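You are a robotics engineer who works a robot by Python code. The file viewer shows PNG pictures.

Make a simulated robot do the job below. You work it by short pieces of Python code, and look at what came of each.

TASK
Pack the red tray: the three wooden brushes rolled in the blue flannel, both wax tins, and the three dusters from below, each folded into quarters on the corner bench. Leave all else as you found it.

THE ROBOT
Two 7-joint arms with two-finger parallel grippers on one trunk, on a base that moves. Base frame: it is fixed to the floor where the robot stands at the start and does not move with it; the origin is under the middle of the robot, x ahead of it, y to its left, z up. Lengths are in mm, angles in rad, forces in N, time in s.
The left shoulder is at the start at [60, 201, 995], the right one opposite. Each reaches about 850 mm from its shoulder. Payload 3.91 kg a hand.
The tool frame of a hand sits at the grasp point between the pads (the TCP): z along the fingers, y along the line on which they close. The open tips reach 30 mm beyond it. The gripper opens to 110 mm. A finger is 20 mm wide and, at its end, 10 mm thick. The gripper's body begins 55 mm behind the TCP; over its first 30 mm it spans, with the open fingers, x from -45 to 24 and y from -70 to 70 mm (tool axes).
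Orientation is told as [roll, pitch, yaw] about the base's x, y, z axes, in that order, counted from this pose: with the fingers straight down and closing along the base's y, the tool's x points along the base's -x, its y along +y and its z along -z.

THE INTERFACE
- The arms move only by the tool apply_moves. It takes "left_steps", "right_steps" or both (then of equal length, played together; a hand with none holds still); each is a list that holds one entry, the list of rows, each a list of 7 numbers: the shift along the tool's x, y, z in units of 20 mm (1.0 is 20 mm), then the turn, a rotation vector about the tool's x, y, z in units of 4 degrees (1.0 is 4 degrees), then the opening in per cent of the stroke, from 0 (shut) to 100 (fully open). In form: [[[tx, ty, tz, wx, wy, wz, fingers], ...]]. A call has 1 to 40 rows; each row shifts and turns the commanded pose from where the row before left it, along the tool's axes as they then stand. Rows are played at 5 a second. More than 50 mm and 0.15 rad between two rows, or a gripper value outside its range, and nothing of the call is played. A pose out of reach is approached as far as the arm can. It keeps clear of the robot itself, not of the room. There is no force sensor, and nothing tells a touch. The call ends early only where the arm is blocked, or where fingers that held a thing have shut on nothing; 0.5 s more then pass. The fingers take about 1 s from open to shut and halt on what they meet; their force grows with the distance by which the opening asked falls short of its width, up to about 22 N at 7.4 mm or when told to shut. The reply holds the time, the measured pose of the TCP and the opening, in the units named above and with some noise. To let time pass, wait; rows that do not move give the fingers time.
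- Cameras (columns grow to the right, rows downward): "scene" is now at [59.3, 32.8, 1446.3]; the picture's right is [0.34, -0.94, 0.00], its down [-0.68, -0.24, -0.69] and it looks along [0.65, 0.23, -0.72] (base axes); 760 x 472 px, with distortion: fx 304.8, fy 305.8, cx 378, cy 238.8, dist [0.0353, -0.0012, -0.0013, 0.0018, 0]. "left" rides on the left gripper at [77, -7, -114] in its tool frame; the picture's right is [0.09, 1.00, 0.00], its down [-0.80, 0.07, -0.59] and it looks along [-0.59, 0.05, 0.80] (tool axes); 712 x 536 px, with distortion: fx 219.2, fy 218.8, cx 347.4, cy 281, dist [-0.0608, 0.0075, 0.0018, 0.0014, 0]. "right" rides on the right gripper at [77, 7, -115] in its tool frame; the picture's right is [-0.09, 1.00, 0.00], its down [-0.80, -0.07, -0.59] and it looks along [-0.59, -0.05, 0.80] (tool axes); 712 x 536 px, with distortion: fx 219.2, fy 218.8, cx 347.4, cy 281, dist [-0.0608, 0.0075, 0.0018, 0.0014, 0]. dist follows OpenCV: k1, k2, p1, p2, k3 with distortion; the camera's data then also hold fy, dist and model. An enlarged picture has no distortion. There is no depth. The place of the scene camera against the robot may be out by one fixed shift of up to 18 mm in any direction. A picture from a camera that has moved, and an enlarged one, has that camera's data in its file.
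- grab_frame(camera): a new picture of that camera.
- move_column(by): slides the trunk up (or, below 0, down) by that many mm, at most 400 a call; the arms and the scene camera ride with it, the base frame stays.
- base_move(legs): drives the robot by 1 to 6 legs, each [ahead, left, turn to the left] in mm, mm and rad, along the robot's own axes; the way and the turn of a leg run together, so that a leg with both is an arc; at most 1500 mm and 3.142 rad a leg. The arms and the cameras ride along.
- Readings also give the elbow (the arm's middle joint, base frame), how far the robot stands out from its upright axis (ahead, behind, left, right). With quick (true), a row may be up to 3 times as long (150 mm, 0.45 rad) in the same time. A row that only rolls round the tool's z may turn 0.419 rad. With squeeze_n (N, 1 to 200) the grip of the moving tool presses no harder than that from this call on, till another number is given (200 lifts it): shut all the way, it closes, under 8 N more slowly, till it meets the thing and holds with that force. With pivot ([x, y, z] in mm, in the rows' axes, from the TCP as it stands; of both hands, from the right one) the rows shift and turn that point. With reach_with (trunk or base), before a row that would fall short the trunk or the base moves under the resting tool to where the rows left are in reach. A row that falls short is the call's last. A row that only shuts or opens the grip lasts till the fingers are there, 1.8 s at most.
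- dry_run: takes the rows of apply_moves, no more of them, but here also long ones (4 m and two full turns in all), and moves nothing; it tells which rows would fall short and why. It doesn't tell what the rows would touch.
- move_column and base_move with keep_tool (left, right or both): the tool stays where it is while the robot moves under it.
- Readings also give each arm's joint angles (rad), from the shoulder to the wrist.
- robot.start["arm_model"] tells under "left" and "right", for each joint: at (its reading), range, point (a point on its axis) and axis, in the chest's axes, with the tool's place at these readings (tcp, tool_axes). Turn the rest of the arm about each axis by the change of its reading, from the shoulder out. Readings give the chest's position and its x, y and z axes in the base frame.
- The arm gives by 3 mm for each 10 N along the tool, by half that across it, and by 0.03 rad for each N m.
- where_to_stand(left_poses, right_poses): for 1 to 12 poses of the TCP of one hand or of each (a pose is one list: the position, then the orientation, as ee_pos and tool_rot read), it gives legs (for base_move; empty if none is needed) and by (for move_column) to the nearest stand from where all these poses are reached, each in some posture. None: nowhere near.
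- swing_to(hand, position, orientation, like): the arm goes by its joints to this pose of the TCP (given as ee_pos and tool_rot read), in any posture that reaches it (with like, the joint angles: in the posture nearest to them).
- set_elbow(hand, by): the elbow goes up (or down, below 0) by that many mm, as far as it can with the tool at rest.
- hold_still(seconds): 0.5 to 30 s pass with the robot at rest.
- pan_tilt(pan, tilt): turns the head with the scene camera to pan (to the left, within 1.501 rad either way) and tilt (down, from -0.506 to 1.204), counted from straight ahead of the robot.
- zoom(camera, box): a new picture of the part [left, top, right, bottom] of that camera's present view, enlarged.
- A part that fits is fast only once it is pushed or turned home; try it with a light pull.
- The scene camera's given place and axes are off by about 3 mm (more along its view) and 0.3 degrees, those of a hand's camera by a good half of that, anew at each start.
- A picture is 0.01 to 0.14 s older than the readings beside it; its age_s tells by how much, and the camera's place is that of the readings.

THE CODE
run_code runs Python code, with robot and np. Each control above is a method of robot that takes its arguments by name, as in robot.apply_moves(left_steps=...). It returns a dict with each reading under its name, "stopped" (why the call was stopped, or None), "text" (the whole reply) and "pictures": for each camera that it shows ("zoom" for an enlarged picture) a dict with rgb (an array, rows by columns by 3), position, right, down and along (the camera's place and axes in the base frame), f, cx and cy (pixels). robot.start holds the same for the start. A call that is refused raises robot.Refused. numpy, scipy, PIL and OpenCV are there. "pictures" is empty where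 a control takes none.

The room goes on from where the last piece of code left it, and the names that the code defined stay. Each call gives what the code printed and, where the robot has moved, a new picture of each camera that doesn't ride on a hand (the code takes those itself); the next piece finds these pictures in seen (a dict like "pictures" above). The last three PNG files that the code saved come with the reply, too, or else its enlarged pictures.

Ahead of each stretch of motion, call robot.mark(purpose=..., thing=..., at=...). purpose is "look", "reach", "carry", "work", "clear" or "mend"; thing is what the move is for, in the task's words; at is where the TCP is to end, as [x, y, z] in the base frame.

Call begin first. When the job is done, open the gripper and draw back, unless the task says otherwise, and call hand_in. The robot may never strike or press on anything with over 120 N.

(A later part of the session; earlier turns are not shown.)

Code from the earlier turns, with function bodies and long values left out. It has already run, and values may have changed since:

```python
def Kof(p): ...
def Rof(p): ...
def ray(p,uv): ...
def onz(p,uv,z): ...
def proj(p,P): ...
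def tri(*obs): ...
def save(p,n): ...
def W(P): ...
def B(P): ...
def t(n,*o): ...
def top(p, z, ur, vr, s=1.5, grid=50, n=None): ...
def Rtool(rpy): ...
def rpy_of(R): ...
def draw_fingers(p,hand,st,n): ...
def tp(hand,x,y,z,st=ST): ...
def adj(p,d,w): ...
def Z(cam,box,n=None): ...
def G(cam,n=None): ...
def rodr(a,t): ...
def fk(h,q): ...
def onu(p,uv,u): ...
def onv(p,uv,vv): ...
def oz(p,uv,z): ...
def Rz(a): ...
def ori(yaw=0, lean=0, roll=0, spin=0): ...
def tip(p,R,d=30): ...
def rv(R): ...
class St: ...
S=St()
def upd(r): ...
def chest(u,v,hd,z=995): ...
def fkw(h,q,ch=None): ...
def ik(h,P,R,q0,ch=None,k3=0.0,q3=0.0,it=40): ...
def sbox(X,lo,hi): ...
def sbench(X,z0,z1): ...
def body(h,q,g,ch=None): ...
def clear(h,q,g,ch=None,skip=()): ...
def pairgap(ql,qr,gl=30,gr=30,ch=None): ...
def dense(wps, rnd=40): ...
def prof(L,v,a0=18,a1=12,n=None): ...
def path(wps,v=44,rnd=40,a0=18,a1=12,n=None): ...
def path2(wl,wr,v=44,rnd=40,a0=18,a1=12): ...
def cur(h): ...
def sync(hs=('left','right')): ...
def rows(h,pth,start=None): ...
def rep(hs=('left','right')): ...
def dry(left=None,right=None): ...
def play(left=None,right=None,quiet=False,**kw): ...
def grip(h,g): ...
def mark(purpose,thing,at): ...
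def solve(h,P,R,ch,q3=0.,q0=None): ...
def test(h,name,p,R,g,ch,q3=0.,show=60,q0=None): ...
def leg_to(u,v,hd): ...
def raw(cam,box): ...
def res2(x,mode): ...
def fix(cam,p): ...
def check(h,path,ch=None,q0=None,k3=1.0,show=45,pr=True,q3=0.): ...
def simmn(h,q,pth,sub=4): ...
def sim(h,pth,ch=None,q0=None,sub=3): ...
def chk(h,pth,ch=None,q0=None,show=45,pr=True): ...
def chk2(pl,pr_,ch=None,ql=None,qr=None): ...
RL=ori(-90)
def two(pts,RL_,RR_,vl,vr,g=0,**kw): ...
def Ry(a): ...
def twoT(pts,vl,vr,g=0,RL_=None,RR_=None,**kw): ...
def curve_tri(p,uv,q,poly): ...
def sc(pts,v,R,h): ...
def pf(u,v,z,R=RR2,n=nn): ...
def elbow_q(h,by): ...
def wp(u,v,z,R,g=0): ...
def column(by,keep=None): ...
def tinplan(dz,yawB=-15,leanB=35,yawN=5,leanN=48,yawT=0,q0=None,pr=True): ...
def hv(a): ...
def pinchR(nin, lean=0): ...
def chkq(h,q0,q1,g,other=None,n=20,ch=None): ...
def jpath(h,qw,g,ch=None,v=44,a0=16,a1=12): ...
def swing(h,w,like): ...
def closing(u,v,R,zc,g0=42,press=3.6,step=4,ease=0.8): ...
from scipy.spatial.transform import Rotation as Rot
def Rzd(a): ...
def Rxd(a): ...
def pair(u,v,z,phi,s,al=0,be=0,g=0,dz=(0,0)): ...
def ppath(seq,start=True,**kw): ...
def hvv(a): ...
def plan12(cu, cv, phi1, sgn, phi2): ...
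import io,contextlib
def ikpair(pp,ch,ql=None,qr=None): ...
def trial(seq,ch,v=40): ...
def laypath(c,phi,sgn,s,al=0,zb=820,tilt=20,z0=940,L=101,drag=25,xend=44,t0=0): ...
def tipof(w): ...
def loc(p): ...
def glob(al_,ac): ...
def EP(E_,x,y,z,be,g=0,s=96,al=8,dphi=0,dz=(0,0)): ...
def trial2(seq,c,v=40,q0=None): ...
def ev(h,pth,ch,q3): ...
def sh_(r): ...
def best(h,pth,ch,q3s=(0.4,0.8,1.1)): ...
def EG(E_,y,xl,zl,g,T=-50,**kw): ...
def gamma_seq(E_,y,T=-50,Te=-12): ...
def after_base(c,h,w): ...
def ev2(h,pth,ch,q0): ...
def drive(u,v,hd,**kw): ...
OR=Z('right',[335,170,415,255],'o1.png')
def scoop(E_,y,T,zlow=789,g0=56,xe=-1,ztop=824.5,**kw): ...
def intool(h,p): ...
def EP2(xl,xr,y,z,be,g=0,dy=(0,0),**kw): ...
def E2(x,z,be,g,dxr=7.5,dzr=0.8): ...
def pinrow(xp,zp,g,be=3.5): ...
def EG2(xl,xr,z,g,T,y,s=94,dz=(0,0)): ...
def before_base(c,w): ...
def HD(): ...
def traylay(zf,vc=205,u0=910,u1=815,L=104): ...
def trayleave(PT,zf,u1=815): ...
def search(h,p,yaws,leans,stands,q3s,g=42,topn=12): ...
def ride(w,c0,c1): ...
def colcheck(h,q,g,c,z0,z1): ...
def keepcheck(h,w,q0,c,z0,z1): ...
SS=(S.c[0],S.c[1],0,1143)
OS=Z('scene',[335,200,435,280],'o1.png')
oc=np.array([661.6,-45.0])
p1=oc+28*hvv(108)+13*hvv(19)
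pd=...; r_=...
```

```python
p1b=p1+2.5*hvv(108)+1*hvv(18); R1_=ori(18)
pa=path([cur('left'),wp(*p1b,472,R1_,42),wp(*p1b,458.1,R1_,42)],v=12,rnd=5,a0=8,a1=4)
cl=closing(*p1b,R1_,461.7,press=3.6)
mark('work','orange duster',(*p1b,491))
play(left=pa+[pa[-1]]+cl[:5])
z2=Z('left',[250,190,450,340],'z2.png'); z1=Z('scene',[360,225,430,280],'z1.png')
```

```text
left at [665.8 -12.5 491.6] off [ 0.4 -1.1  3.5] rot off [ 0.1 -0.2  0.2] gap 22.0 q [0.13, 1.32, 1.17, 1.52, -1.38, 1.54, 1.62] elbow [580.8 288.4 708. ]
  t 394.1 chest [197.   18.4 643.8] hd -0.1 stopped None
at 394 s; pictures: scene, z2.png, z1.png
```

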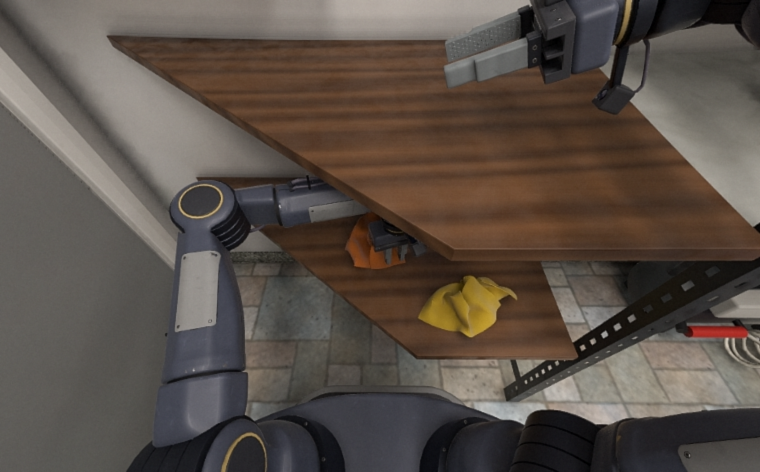

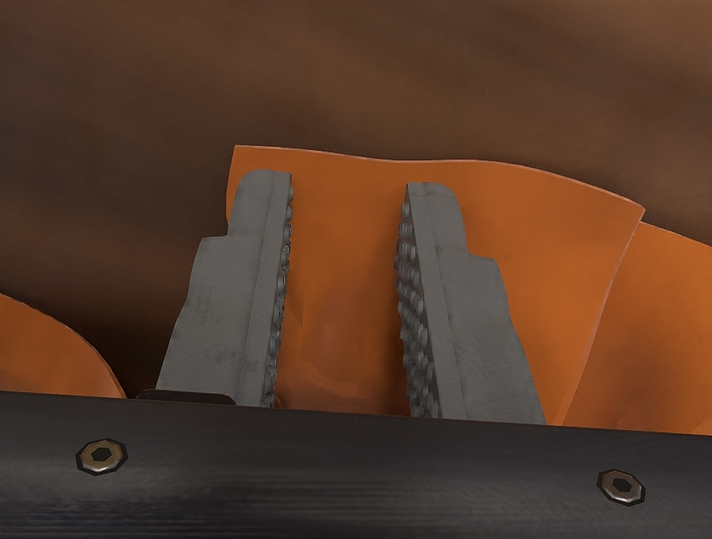

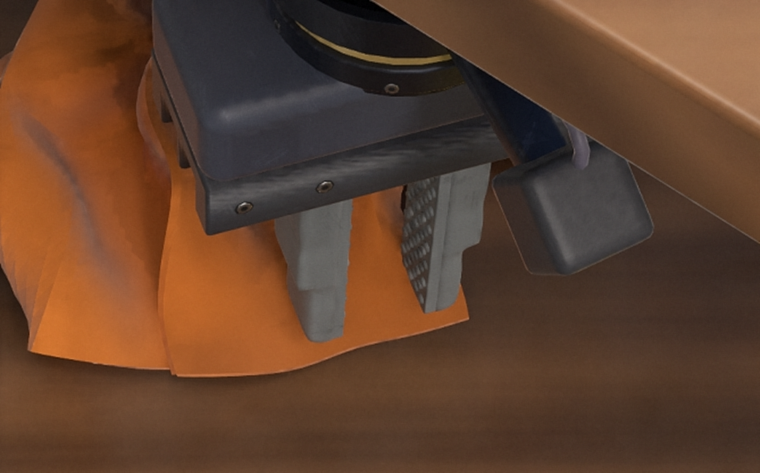

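```python
ax=np.r_[hvv(18),0]
R2_=Rot.from_rotvec(np.radians(-0.6)*ax).as_matrix()@R1_
p1c=p1b+10*hvv(108)
pa=[wp(*(p1b+2*hvv(108)),459.5,R1_,32),wp(*(p1b+7*hvv(108)),459.5,R1_,42),wp(*p1c,459,R1_,42),wp(*p1c,456.7,R2_,42),wp(*p1c,456.7,R2_,42)]
cl=closing(*p1c,R2_,461.7,press=5.0)
play(left=pa+cl[:3])
z2=Z('left',[250,190,450,340],'z2.png'); z1=Z('scene',[360,225,430,280],'z1.png')
```

```text
left at [662.8  -1.8 491.6] off [ 0.6 -0.1  4.9] rot off [0.6 0.1 0.2] gap 29.6 q [0.16, 1.3, 1.17, 1.55, -1.38, 1.53, 1.62] elbow [578.  298.8 710. ]
  t 396.2 chest [196.8  18.4 643.8] hd -0.0 stopped None
at 396 s; pictures: scene, z2.png, z1.png
```

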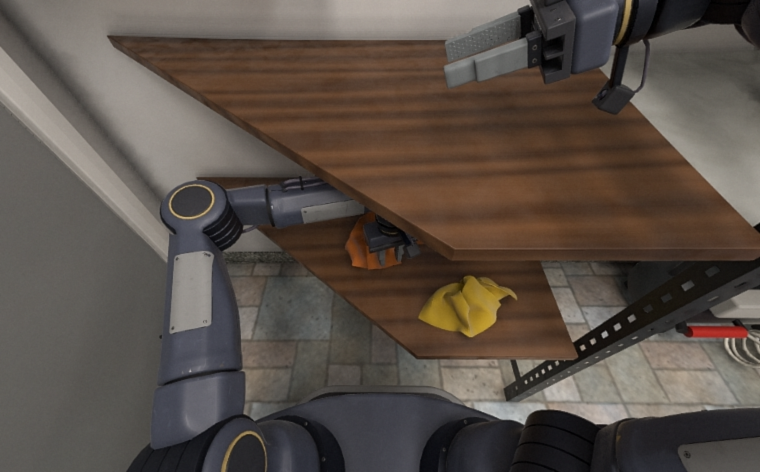

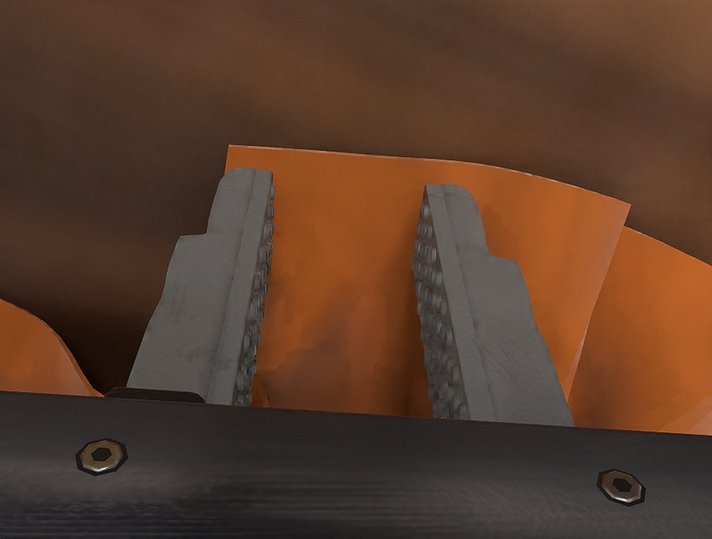

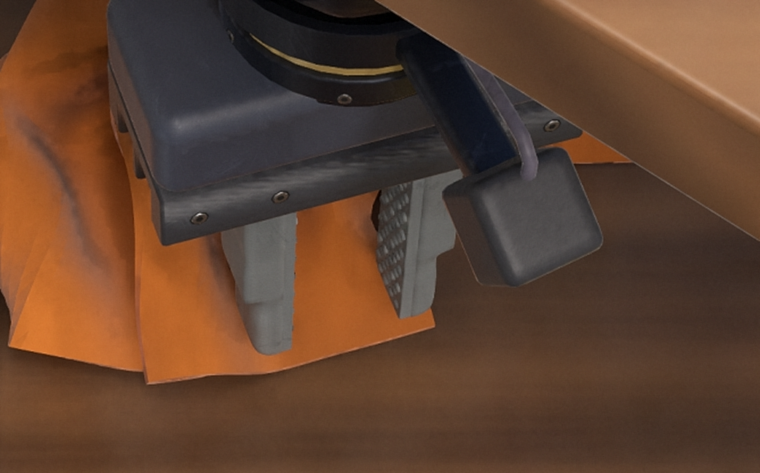

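```python
play(left=cl[3:7])
z2=Z('left',[280,200,420,305],'z2.png'); z1=Z('scene',[360,225,430,280],'z1.png')
```

```text
left at [662.4  -1.5 491.7] off [0.2 0.1 5. ] rot off [ 0.2 -0.2 -0. ] gap 16.3 q [0.16, 1.3, 1.17, 1.56, -1.38, 1.52, 1.62] elbow [577.7 301.  711. ]
  t 398.5 chest [196.8  18.4 643.8] hd -0.0 stopped None
at 399 s; pictures: scene, z2.png, z1.png
```

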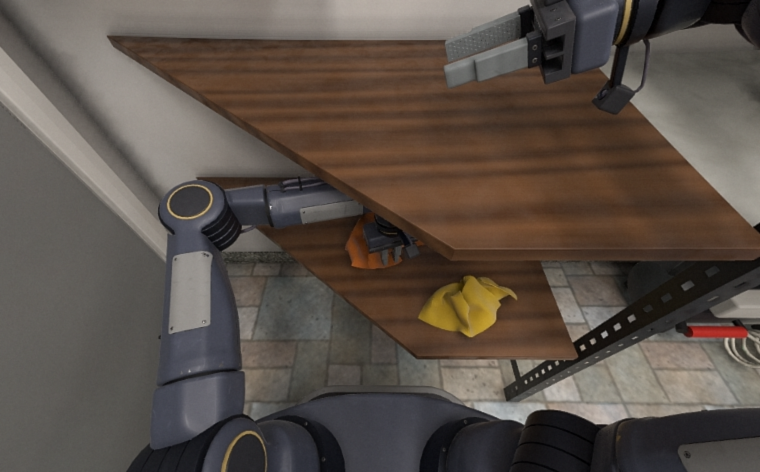

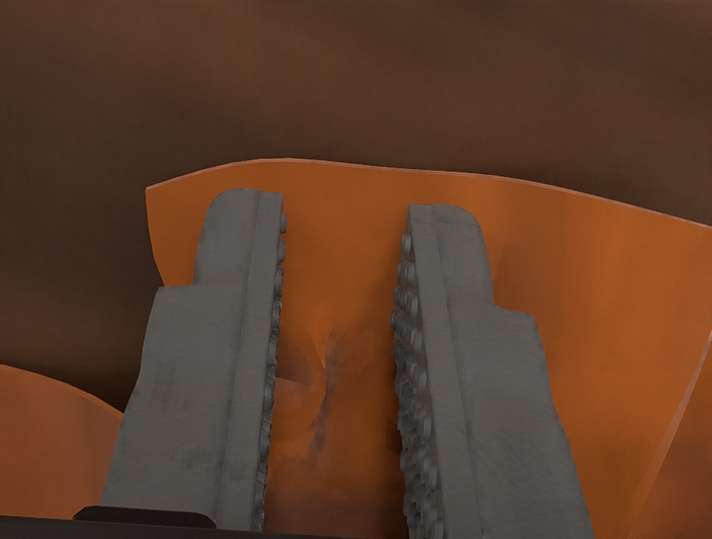

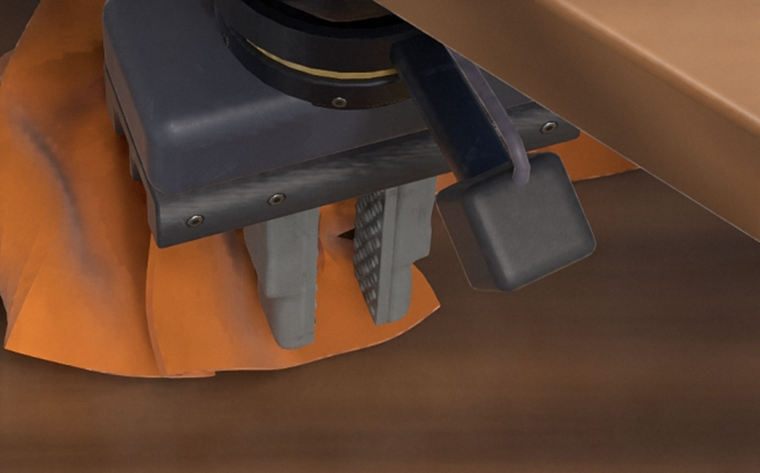

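```python
t('corner',(z2,(146,189)),(z1,(440,306)))
z3=Z('left',[250,190,480,360],'z3.png')
z4=Z('scene',[335,205,435,280],'z4.png')
print(tipof(cur('left')))
```

```text
corner [665.6 -31.  457.1] [0.1 0.1]
[662.3  -1.9 456.7]
at 399 s; pictures: z3.png, z4.png
```

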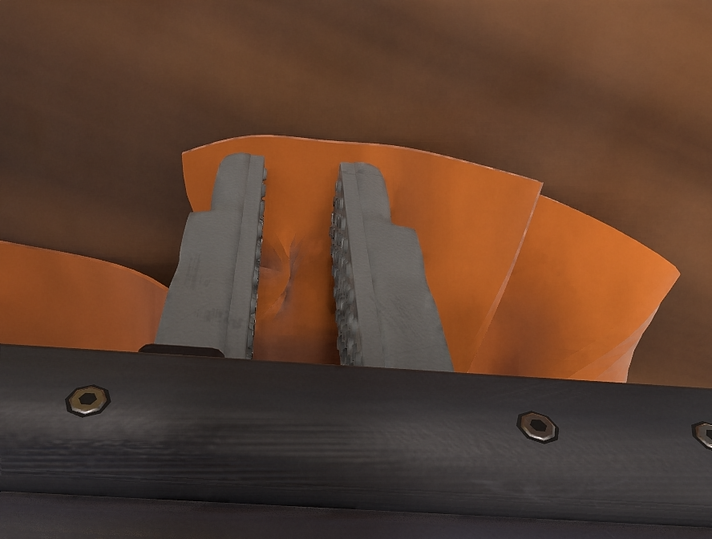

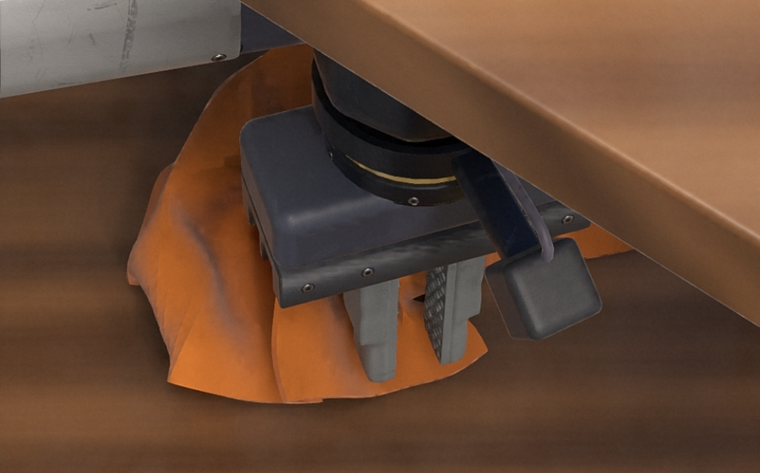

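```python
print('pleat end',oz(z4,(283,400),466),oz(z3,(542,182),466),'pleat line',oz(z4,(272,330),472),oz(z3,(495,310),472),oz(z3,(470,370),474))
pp=p1c+46*hvv(108)+8*hvv(18)
pa=path([cur('left'),wp(*p1c,478,R1_,26),wp(*pp,484,R1_,48)],v=20,rnd=10,a0=10)
chk('left',pa)
mark('mend','orange duster',pa[-1][0])
play(left=pa)
z2=Z('left',[220,170,480,365],'z2.png'); z1=Z('scene',[335,205,435,280],'z1.png')
```

```text
pleat end [637.3  46.3 466. ] [634.8  49.1 466. ] pleat line [664.3  50.9 472. ] [668.4  56.3 472. ] [687.7  60.3 474. ]
left n 5 err 0 q [0.28, 1.21, 1.22, 1.64, -1.33, 1.55, 1.57] margin 0.46(j6) minq6 1.53 dq 0.05 elbow [560.1 341.2 725.2] 
    [('fing/low', 7, 0), ('fore/bench', 20, 4), ('wrist/bench', 26, 4)]
  left at [655.3  43.7 513.6] off [-0.4 -0.6 -0.4] rot off [ 0.1  0.2 -0.1] gap 47.5 q [0.28, 1.22, 1.23, 1.64, -1.33, 1.56, 1.58] elbow [561.6 340.4 723. ]
  t 399.9 chest [197.2  18.5 642.7] hd -0.1 stopped None
at 400 s; pictures: scene, z2.png, z1.png
```

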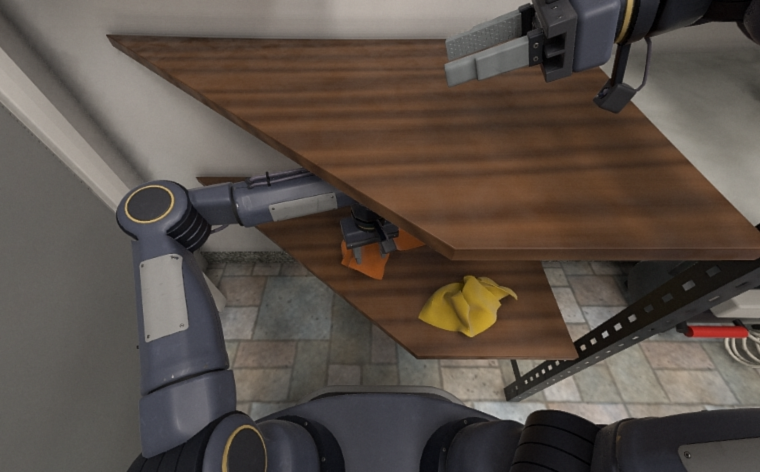

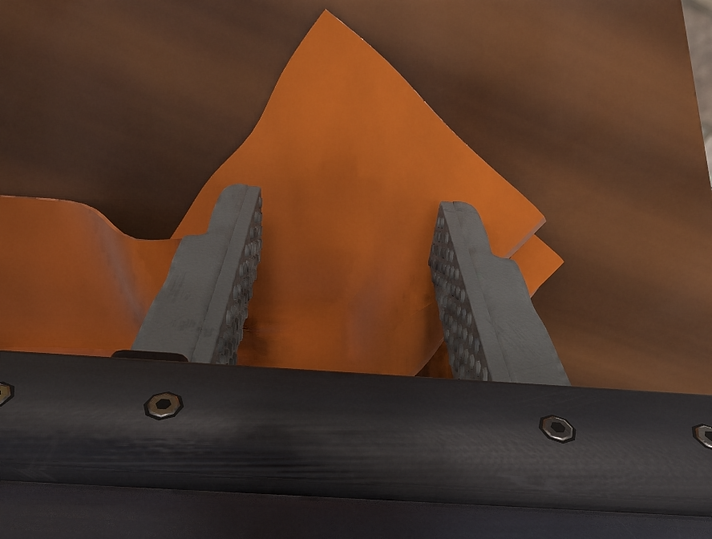

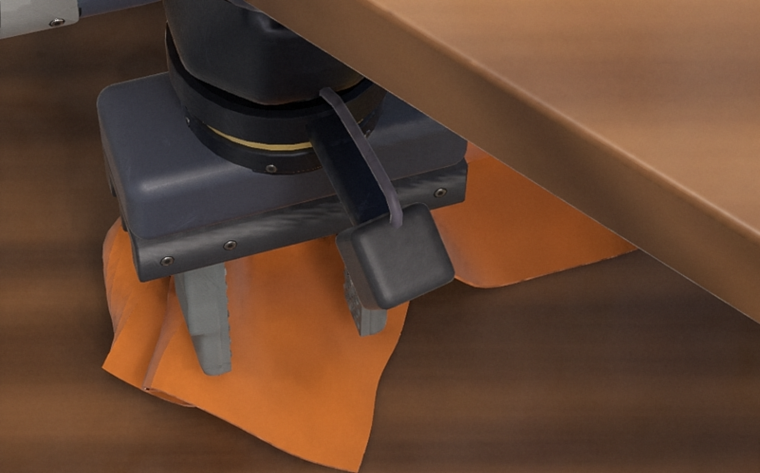

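```python
z2=Z('left',[170,130,530,400],'z2.png'); z1=Z('scene',[320,205,440,295],'z1.png')
```

```text
at 400 s; pictures: z2.png, z1.png
```

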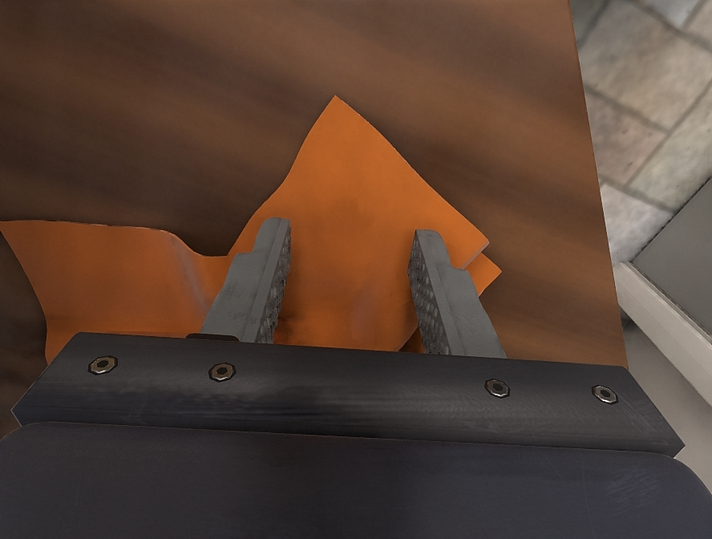

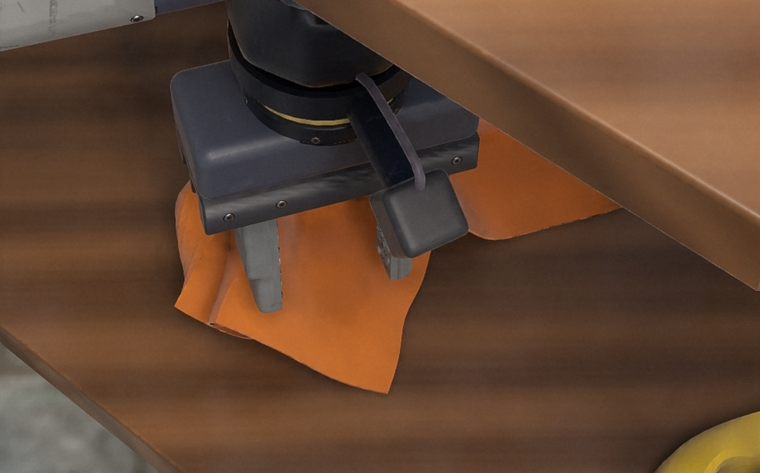

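```python
t('corner',(z2,(335,95)),(z1,(388,393)))
t('pleat',(z2,(489,243)),(z1,(211,323)))
t('fold2',(z2,(502,271)),(z1,(175,305)))
print(oz(z1,(388,393),461),oz(z2,(335,95),461))
top(z1,463,(560,800),(-100,160),3,n='t1.png'); top(z2,463,(560,800),(-100,160),3,n='t2.png')
zz=Z('scene',[340,240,385,280],'z3.png')
```

```text
corner [610.6  18.8 459.7] [0.2 0.2]
pleat [632.9  95.7 481.3] [0.5 0.5]
fold2 [644.7 112.4 476.1] [0.1 0.1]
[609.8  18.6 461. ] [610.4  19.  461. ]
at 400 s; pictures: t1.png, t2.png, z3.png
```

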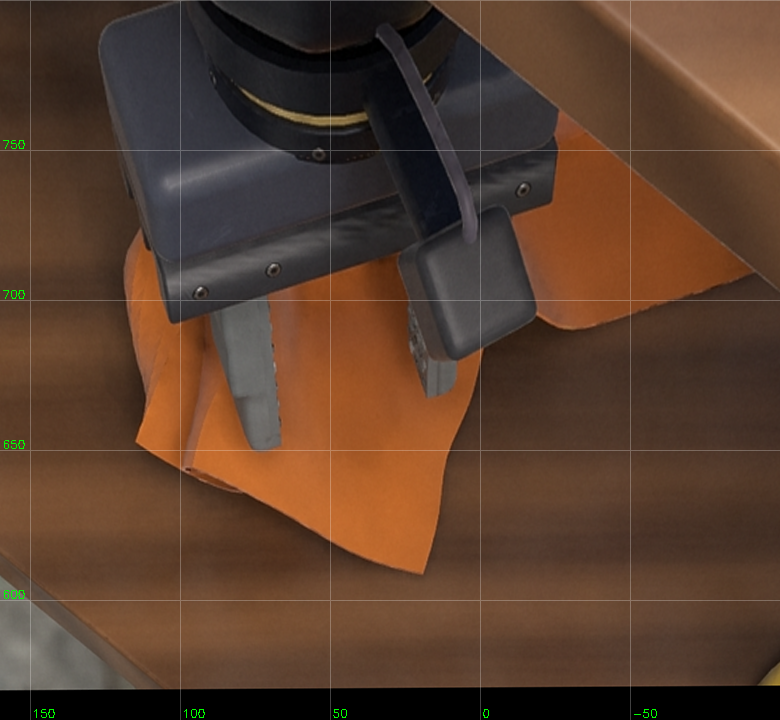

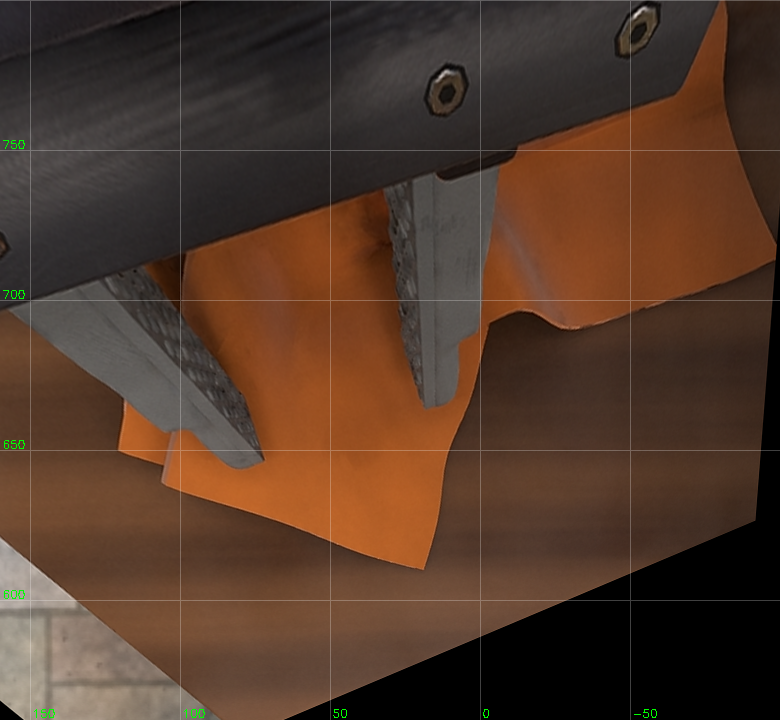

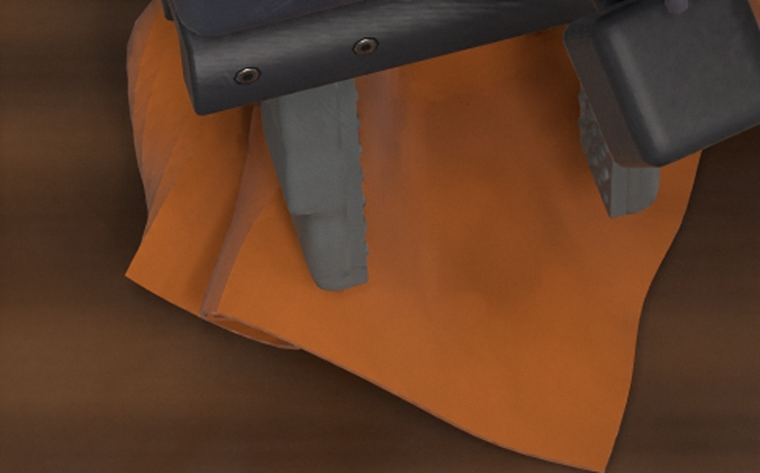

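```python
pq=np.array([659.,88.]); R3_=ori(-6)
pa=path([cur('left'),wp(655,60,490,ori(10),58),wp(*pq,490,R3_,68),wp(*pq,476,R3_,68),wp(*pq,458.6,R3_,68)],v=18,rnd=6,a0=8,a1=4)
print(chk('left',pa))
cl=closing(*pq,R3_,461.7,g0=68,press=3.1,step=6)
mark('reach','orange duster',(*pq,490))
play(left=pa+cl[:6])
z2=Z('left',[220,170,480,365],'z2.png'); z1=Z('scene',[320,215,420,290],'z1.png')
```

```text
left n 12 err 0 q [0.42, 1.24, 1.25, 1.71, -1.4, 1.54, 1.1] margin 0.42(j6) minq6 1.54 dq 0.06 elbow [547.7 379.3 701.9] 
    [('fing/low', 1, 11), ('fore/bench', 16, 7), ('wrist/bench', 20, 7)]
(np.float64(15.99994399275863), np.float64(0.03323628380456229))
  left at [658.7  86.4 491.5] off [-0.3 -1.6  2.9] rot off [-0.5 -0.1 -0.3] gap 31.5 q [0.42, 1.23, 1.25, 1.71, -1.39, 1.54, 1.1] elbow [547.7 380.  704. ]
  t 409.8 chest [196.9  18.5 643.4] hd -0.0 stopped None
at 410 s; pictures: scene, z2.png, z1.png
```

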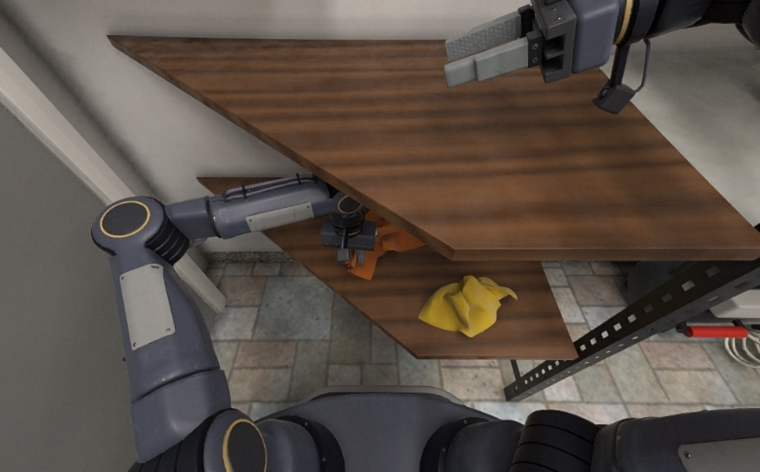

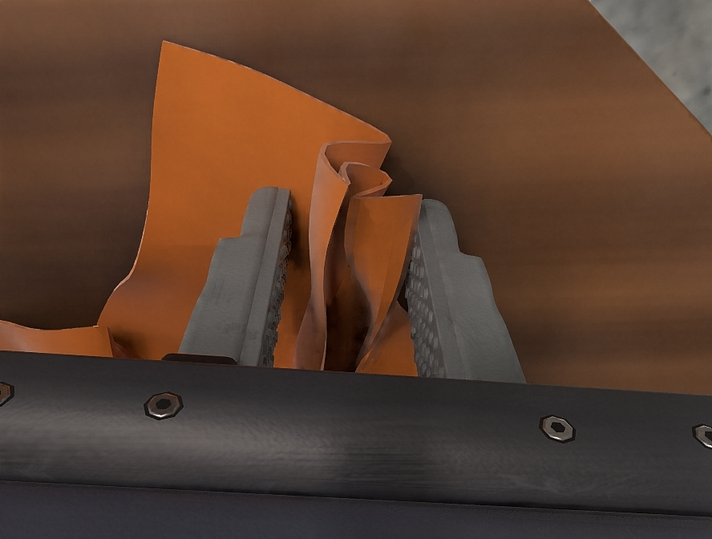

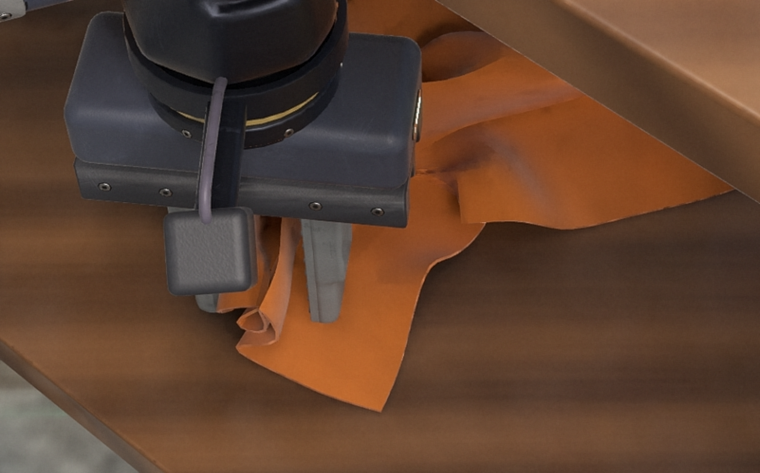

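```python
mark('work','orange duster',(*pq,491))
play(left=cl[6:])
pa=path([cur('left'),wp(*pq,481,R3_),wp(590,135,482,ori(-18)),wp(520,185,484,ori(-35)),wp(500,182,560,ori(-40)),wp(505,175,720,ori(-40))],v=36,rnd=25,a0=10)
print(len(pa),chk('left',pa)); q1=S.qs[-1]
print(colcheck('left',q1,10,SS,643,1043))
z2=Z('left',[250,190,450,340],'z2.png')
```

```text
left at [659.   87.1 491.7] off [-0.  -0.9  0.8] rot off [-0.3  0.1 -0. ] gap 4.9 q [0.42, 1.23, 1.25, 1.71, -1.39, 1.54, 1.1] elbow [547.7 380.  705. ]
  t 412.8 chest [197.   18.6 643.4] hd -0.0 stopped None
left n 15 err 0 q [0.75, 0.71, 1.98, 1.81, -0.75, 1.97, 0.56] margin 0.03(j6) minq6 1.55 dq 0.12 elbow [417.  448.2 832.8] 
    [('fing/low', 12, 0), ('fore/bench', 24, 3), ('wrist/bench', 28, 3)]
15 (np.float64(24.12094384282443), np.float64(0.04029181440695814))
[(('body', 'bench'), (52, 643)), (('wrist', 'bench'), (56, 643))]
at 413 s; pictures: scene, z2.png
```

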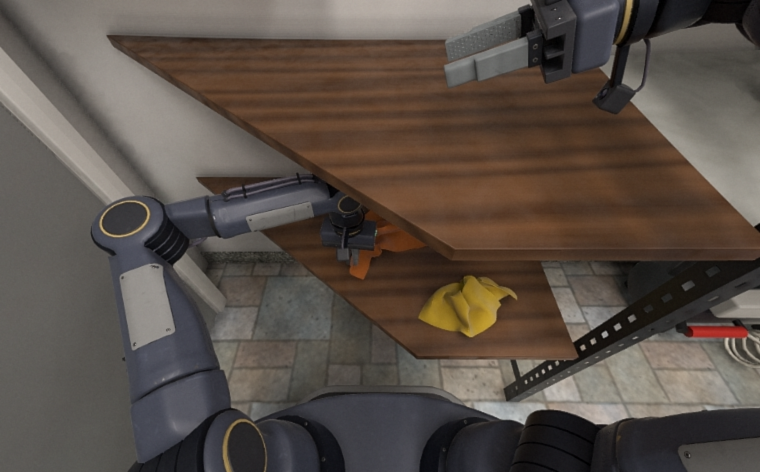

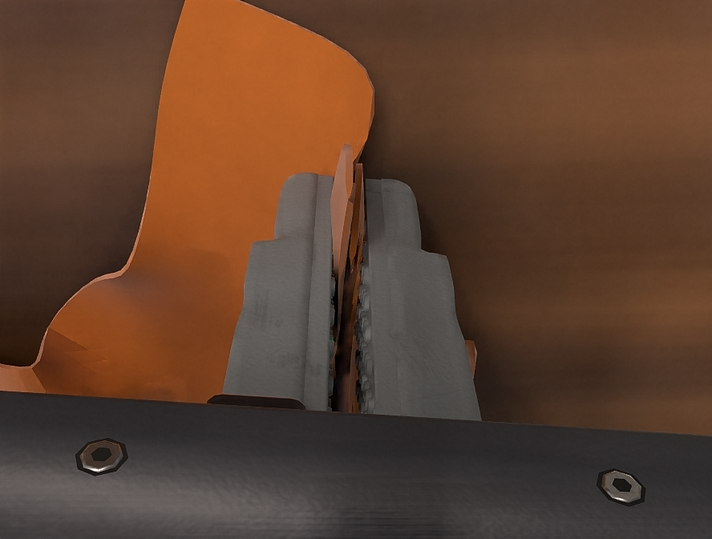

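```python
pa=path([cur('left'),wp(*pq,481,R3_),wp(590,135,482,ori(-18)),wp(525,180,484,ori(-35,4)),wp(515,175,560,ori(-45,12)),wp(530,175,700,ori(-55,20))],v=36,rnd=25,a0=10)
r_=chk('left',pa); q1=S.qs[-1]; print(len(pa),r_)
print(colcheck('left',q1,10,SS,643,1043))
pb=path([wp(530,175,1100,ori(-55,20)),wp(605,100,1115,RL)],v=30)
chk('left',pb,chest(SS[0],SS[1],0,1043),q1)
if r_[0]>18:
    mark('carry','orange duster',pa[-1][0])
    play(left=pa)
    z1=Z('scene',[200,130,480,370],'z1.png')
```

```text
left n 14 err 0 q [0.98, 0.91, 2.21, 1.97, -0.92, 1.77, 0.28] margin 0.23(j6) minq6 1.52 dq 0.16 elbow [406.4 497.7 761.6] 
    [('fing/low', 13, 0), ('fore/bench', 24, 3), ('wrist/bench', 28, 3), ('upper/door', 44, 9)]
14 (np.float64(24.07673895175276), np.float64(0.041312971621473724))
[(('body', 'bench'), (49, 643)), (('upper', 'door'), (54, 1043))]
left n 9 err 0 q [0.3, 0.86, 1.61, 1.49, -0.99, 1.99, -0.37] margin 0.02(j6) minq6 1.78 dq 0.09 elbow [ 501.9  366.  1223.8] 
    []
  left at [524.5 183.9 728.9] off [0.4 0.5 0.7] rot off [0.2 0.4 0.2] gap 4.9 q [1.05, 0.82, 2.18, 1.96, -0.85, 1.69, 0.21] elbow [379.5 500.  786. ]
  t 416.1 chest [196.8  18.8 642.6] hd -0.0 stopped None
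at 416 s; pictures: scene, z1.png
```

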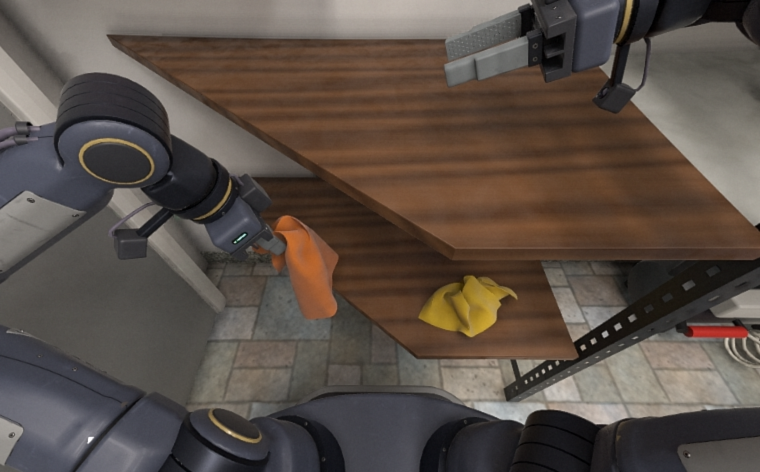

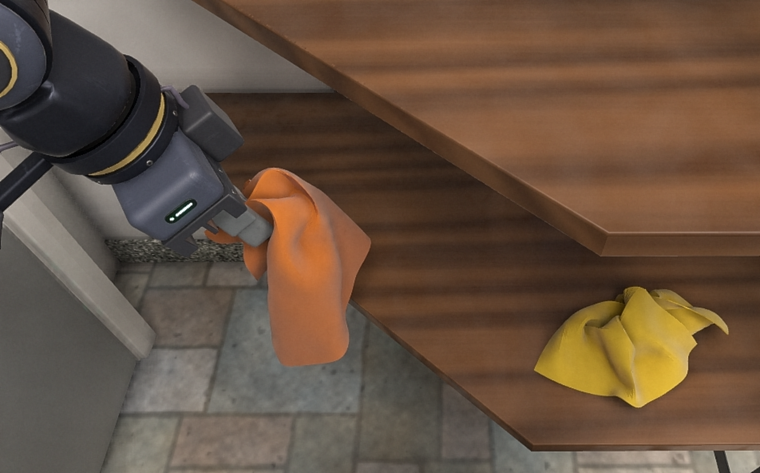

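```python
for by in (130,160,180):
    q=elbow_q('left',by); q=q[0] if isinstance(q,tuple) else q
    print(by,np.round(q,2),colcheck('left',q,10,SS,643,1043))
    chk('left',pb,chest(SS[0],SS[1],0,1043),q)
```

```text
130 [ 1.9  0.3  2.4  2.  -0.4  1.3 -0.4] [(('body', 'bench'), (49, 663))]
left n 9 err 0 q [2.0, -0.42, 2.32, 1.49, -0.02, 1.49, -1.22] margin 0.21(j3) minq6 1.27 dq 0.13 elbow [ 313.3  207.3 1376.5] 
    []
160 [ 2.1  0.2  2.5  2.  -0.3  1.2 -0.5] [(('body', 'bench'), (49, 663))]
left n 9 err 0 q [2.13, -0.37, 2.52, 1.49, -0.11, 1.49, -1.14] margin 0.04(j3) minq6 1.25 dq 0.10 elbow [ 321.9  228.7 1375. ] 
    []
180 [ 2.1  0.2  2.5  2.  -0.3  1.2 -0.5] [(('body', 'bench'), (49, 663))]
left n 9 err 0 q [2.13, -0.37, 2.52, 1.49, -0.11, 1.49, -1.14] margin 0.04(j3) minq6 1.25 dq 0.10 elbow [ 321.9  228.7 1375. ] 
    []
at 416 s; pictures: none, as the robot has not moved
```

```python
print(colcheck('left',np.array(S.q['left']),10,SS,643,1043))
mark('carry','orange duster',(524,184,1129))
column(400,'right'); sync()
pb=path([cur('left'),wp(612,85,1115,ori(-80,14))],v=30)
r_=chk('left',pb)
if r_[0]>20 and r_[1]<1:
    play(left=pb)
for by in (60,90,120):
    q=elbow_q('left',by); q=q[0] if isinstance(q,tuple) else q; print(by,np.round(q,2))
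z1=Z('scene',[250,100,470,280],'z1.png'); z3=G('right','r0.png'); z2=Z('left',[200,100,500,330],'z2.png')
```

```text
[(('body', 'bench'), (49, 663)), (('upper', 'door'), (52, 643)), (('fore', 'door'), (58, 643))]
  left at [ 525.2  183.4 1127.7] off [ 1.1  0.  -0.5] rot off [ 0.1  0.1 -0.1] gap 4.9 q [1.05, 0.82, 2.18, 1.97, -0.86, 1.69, 0.21] elbow [ 379.8  501.  1184. ]
  right at [607.2 -72.  934.9] off [-0.3  0.7 -0.4] rot off [-0.1  0.   0. ] gap 49.8 q [-0.3, 0.74, -0.7, 2.07, 1.39, 1.34, -2.76] elbow [ 472. -205. 1300.]
  t 422.8 chest [ 197.8   19.1 1041.2] hd -0.0 stopped None
left n 6 err 0 q [0.44, 0.88, 1.73, 1.55, -0.96, 1.79, -0.21] margin 0.22(j6) minq6 1.69 dq 0.13 elbow [ 492.6  398.2 1204.7] 
    []
  left at [ 610.    92.  1144.4] off [-0.7 -0.2  0.3] rot off [0.1 0.1 0. ] gap 4.9 q [0.45, 0.83, 1.68, 1.56, -0.91, 1.74, -0.24] elbow [ 479.9  401.1 1220. ]
  t 424.7 chest [ 198.1   18.8 1043.2] hd -0.0 stopped None
60 [ 0.4  0.6  1.4  1.6 -0.7  1.6 -0.4]
90 [ 0.4  0.5  1.2  1.6 -0.5  1.5 -0.5]
120 [ 0.1  0.3  0.8  1.6 -0.3  1.4 -0.7]
at 426 s; pictures: scene, z1.png, r0.png, z2.png
```

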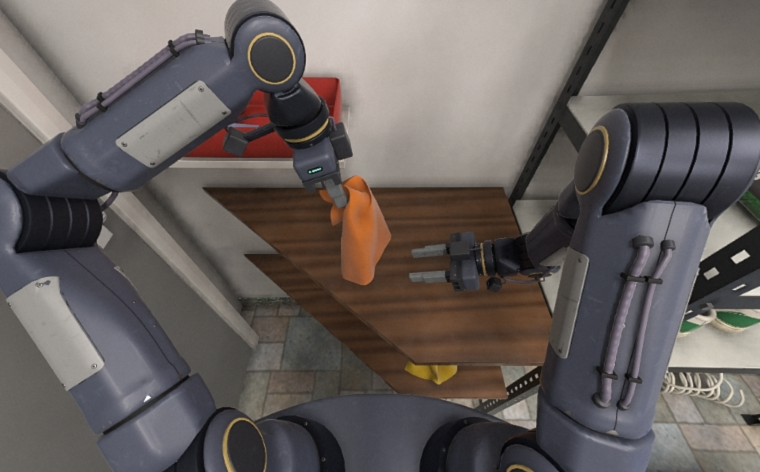

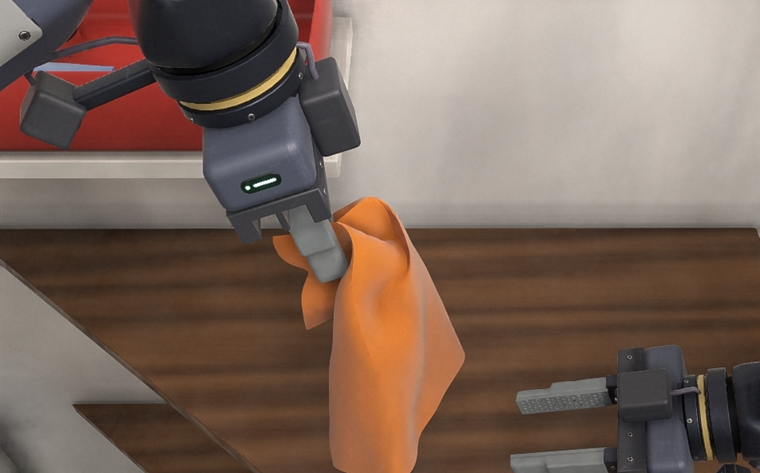

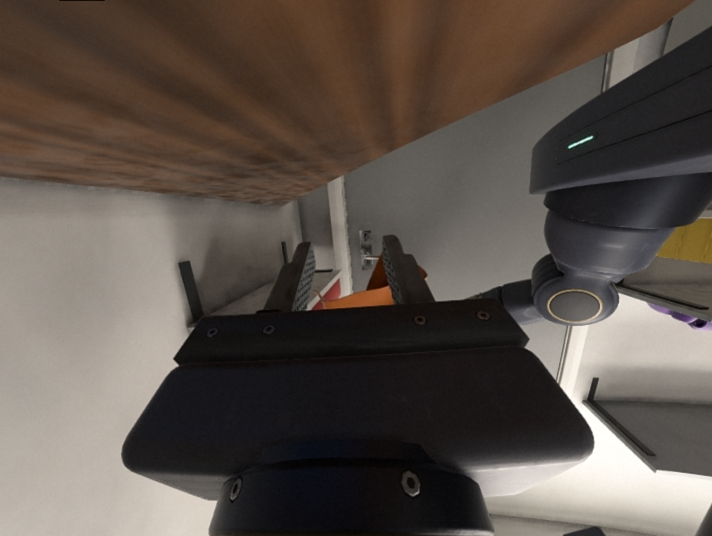

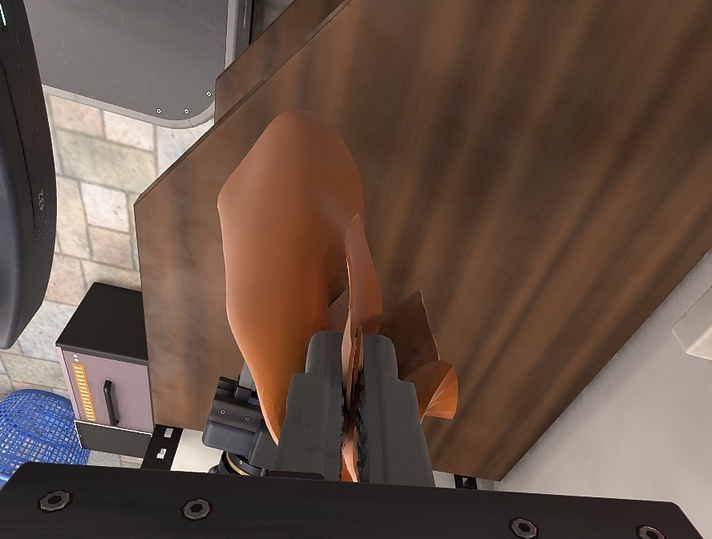

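```python
z1=Z('scene',[300,165,430,295],'z1.png'); z3=Z('right',[300,235,440,325],'z3.png'); z2=Z('left',[280,140,420,300],'z2.png')
```

```text
at 426 s; pictures: z1.png, z3.png, z2.png
```

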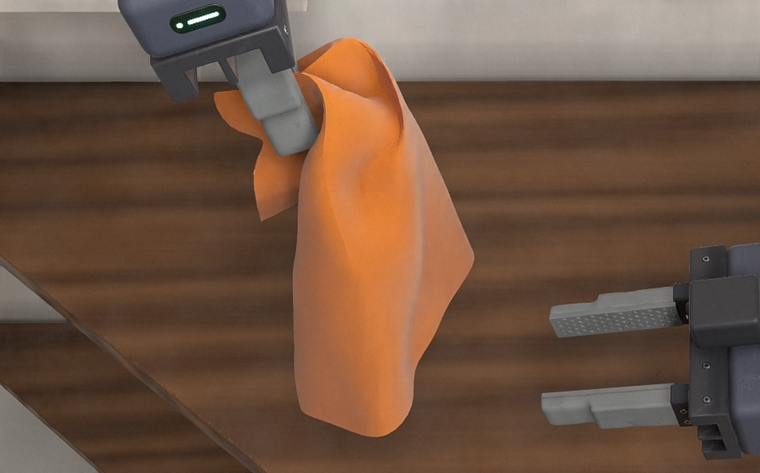

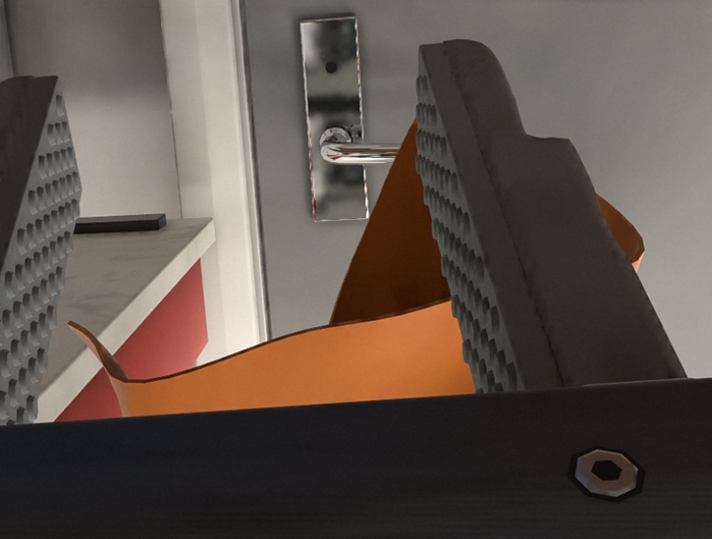

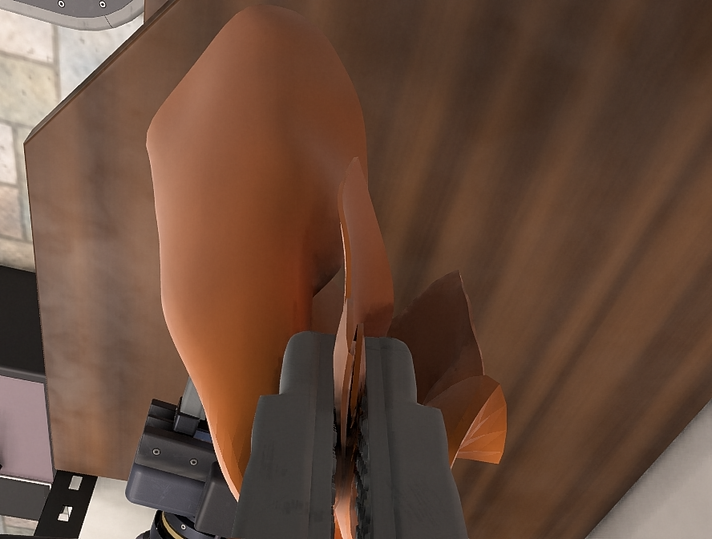

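```python
P1_={'a':(473,258),'b':(261,221),'c':(215,93),'d':(302,412),'e':(380,436),'f':(347,38)}
P2_={'p':(458,272),'q':(500,463),'r':(357,158),'s':(147,140),'t':(262,5),'u':(490,378)}
P3_={'x':(70,323),'y':(125,381),'z':(643,255),'w':(425,100)}
import itertools
def tq(*o):
    f_=io.StringIO()
    with contextlib.redirect_stdout(f_): t('',*o)
    return f_.getvalue().strip()
def resid(s): 
    return max(float(x) for x in s.split('[')[2].strip('] ').split())
for (A_,pa_),(B_,pb_) in [((P1_,z1),(P2_,z2)),((P1_,z1),(P3_,z3)),((P2_,z2),(P3_,z3))]:
    for k1,k2 in itertools.product(A_,B_):
        s=tq((pa_,A_[k1]),(pb_,B_[k2]))
        if resid(s)<3: print(k1,k2,s)
```

```text
a p [687.6  -0.8 924.7] [0.4 0.4]
b r [ 606.   107.4 1059.2] [0.4 0.4]
c p [ 622.7  122.7 1125.8] [1.3 1.3]
d t [571.2  95.2 937.1] [1. 1.]
e s [538.5  50.4 969.9] [0.7 0.7]
a x [656.7   0.4 967.6] [1.6 1.6]
a y [646.7   1.  980.6] [1.7 1.7]
e z [537.8  50.9 971.7] [0.7 0.7]
p x [670.   32.6 978.4] [0.3 0.3]
p y [662.9  45.3 998.3] [0.4 0.4]
s z [538.8  50.6 971.8] [0.4 0.4]
at 426 s; pictures: none, as the robot has not moved
```

```python
Rc=cur('left')[1]
def tiltR(hd,ang): return Rot.from_rotvec(np.radians(ang)*np.r_[hvv(hd+90),0]).as_matrix()   # lean the hand's body toward heading hd
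for dz_,tl_ in ((-145,10),(-140,6),(-135,10)):
    Rm=tiltR(120,12)@ori(-80+dz_/2); Re=tiltR(130,tl_)@ori(-80+dz_)
    pb=path([cur('left'),wp(630,80,1108,Rm),wp(660,30,1090,Re)],v=30,rnd=30)
    print(dz_,tl_,len(pb)); chk('left',pb)
print(np.round(tiltR(100,14)@ori(-80)-Rc,3))
```

```text
-145 10 29
left n 29 err 0 q [0.17, 1.16, 1.76, 1.42, -1.36, 1.99, -2.67] margin 0.02(j6) minq6 1.75 dq 0.09 elbow [ 563.1  313.3 1151.5] 
    []
-140 6 28
left n 28 err 0 q [0.13, 1.11, 1.67, 1.35, -1.29, 1.99, -2.61] margin 0.02(j6) minq6 1.75 dq 0.10 elbow [ 557.9  306.4 1170.2] 
    []
-135 10 27
left n 27 err 0 q [0.17, 1.15, 1.75, 1.42, -1.35, 1.97, -2.5] margin 0.04(j6) minq6 1.75 dq 0.09 elbow [ 561.1  315.2 1155.3] 
    []
[[ 0. -0.  0.]
 [-0. -0. -0.]
 [-0.  0.  0.]]
at 426 s; pictures: none, as the robot has not moved
```

```python
for by in (70,100):
  q=elbow_q('left',by); q=q[0] if isinstance(q,tuple) else q
  for dz_,tl_ in ((-142,8),(-135,8)):
    Rm=tiltR(120,12)@ori(-80+dz_/2); Re=tiltR(130,tl_)@ori(-80+dz_)
    pb=path([cur('left'),wp(630,75,1108,Rm),wp(655,20,1088,Re)],v=30,rnd=30)
    print(by,dz_,tl_,len(pb)); chk('left',pb,None,q)
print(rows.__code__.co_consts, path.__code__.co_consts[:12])
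```

```text
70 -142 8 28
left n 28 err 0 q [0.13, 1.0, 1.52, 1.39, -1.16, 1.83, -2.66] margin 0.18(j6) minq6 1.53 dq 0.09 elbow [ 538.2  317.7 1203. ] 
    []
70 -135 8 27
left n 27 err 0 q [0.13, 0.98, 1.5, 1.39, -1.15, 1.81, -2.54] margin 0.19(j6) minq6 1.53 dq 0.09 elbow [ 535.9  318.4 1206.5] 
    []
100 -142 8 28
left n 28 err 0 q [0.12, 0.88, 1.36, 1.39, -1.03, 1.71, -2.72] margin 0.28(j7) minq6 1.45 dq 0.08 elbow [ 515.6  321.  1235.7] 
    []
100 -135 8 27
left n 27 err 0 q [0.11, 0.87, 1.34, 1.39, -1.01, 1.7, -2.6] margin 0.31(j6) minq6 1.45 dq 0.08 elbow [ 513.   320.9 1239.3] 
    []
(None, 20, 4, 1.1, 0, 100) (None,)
at 426 s; pictures: none, as the robot has not moved
```

```python
mark('work','orange duster',(650,25,1118))
upd(robot.set_elbow(hand='left',by=100)); sync()
Rm=tiltR(120,12)@ori(-80-71); Re=tiltR(130,8)@ori(-80-142)
pb=path([cur('left'),wp(630,78,1108,Rm),wp(655,25,1090,Re)],v=30,rnd=30)
r_=chk('left',pb)
if r_[0]>20 and r_[1]<1: play(left=pb)
z1=Z('scene',[320,165,470,295],'z1.png'); z3=Z('right',[240,200,460,325],'z3.png'); z2=Z('left',[260,130,440,300],'z2.png')
```

```text
left n 28 err 0 q [0.13, 0.88, 1.37, 1.39, -1.03, 1.72, -2.72] margin 0.28(j7) minq6 1.46 dq 0.08 elbow [ 514.1  324.4 1234.7] 
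    []
  left at [ 653.6   28.6 1120.2] off [1.3 0.4 0.5] rot off [-0.2 -0.2  0. ] gap 4.6 q [0.13, 0.87, 1.37, 1.4, -1.03, 1.71, -2.72] elbow [ 512.5  326.6 1237. ]
  t 433.7 chest [ 198.3   18.5 1043.7] hd -0.0 stopped None
at 435 s; pictures: scene, z1.png, z3.png, z2.png
```

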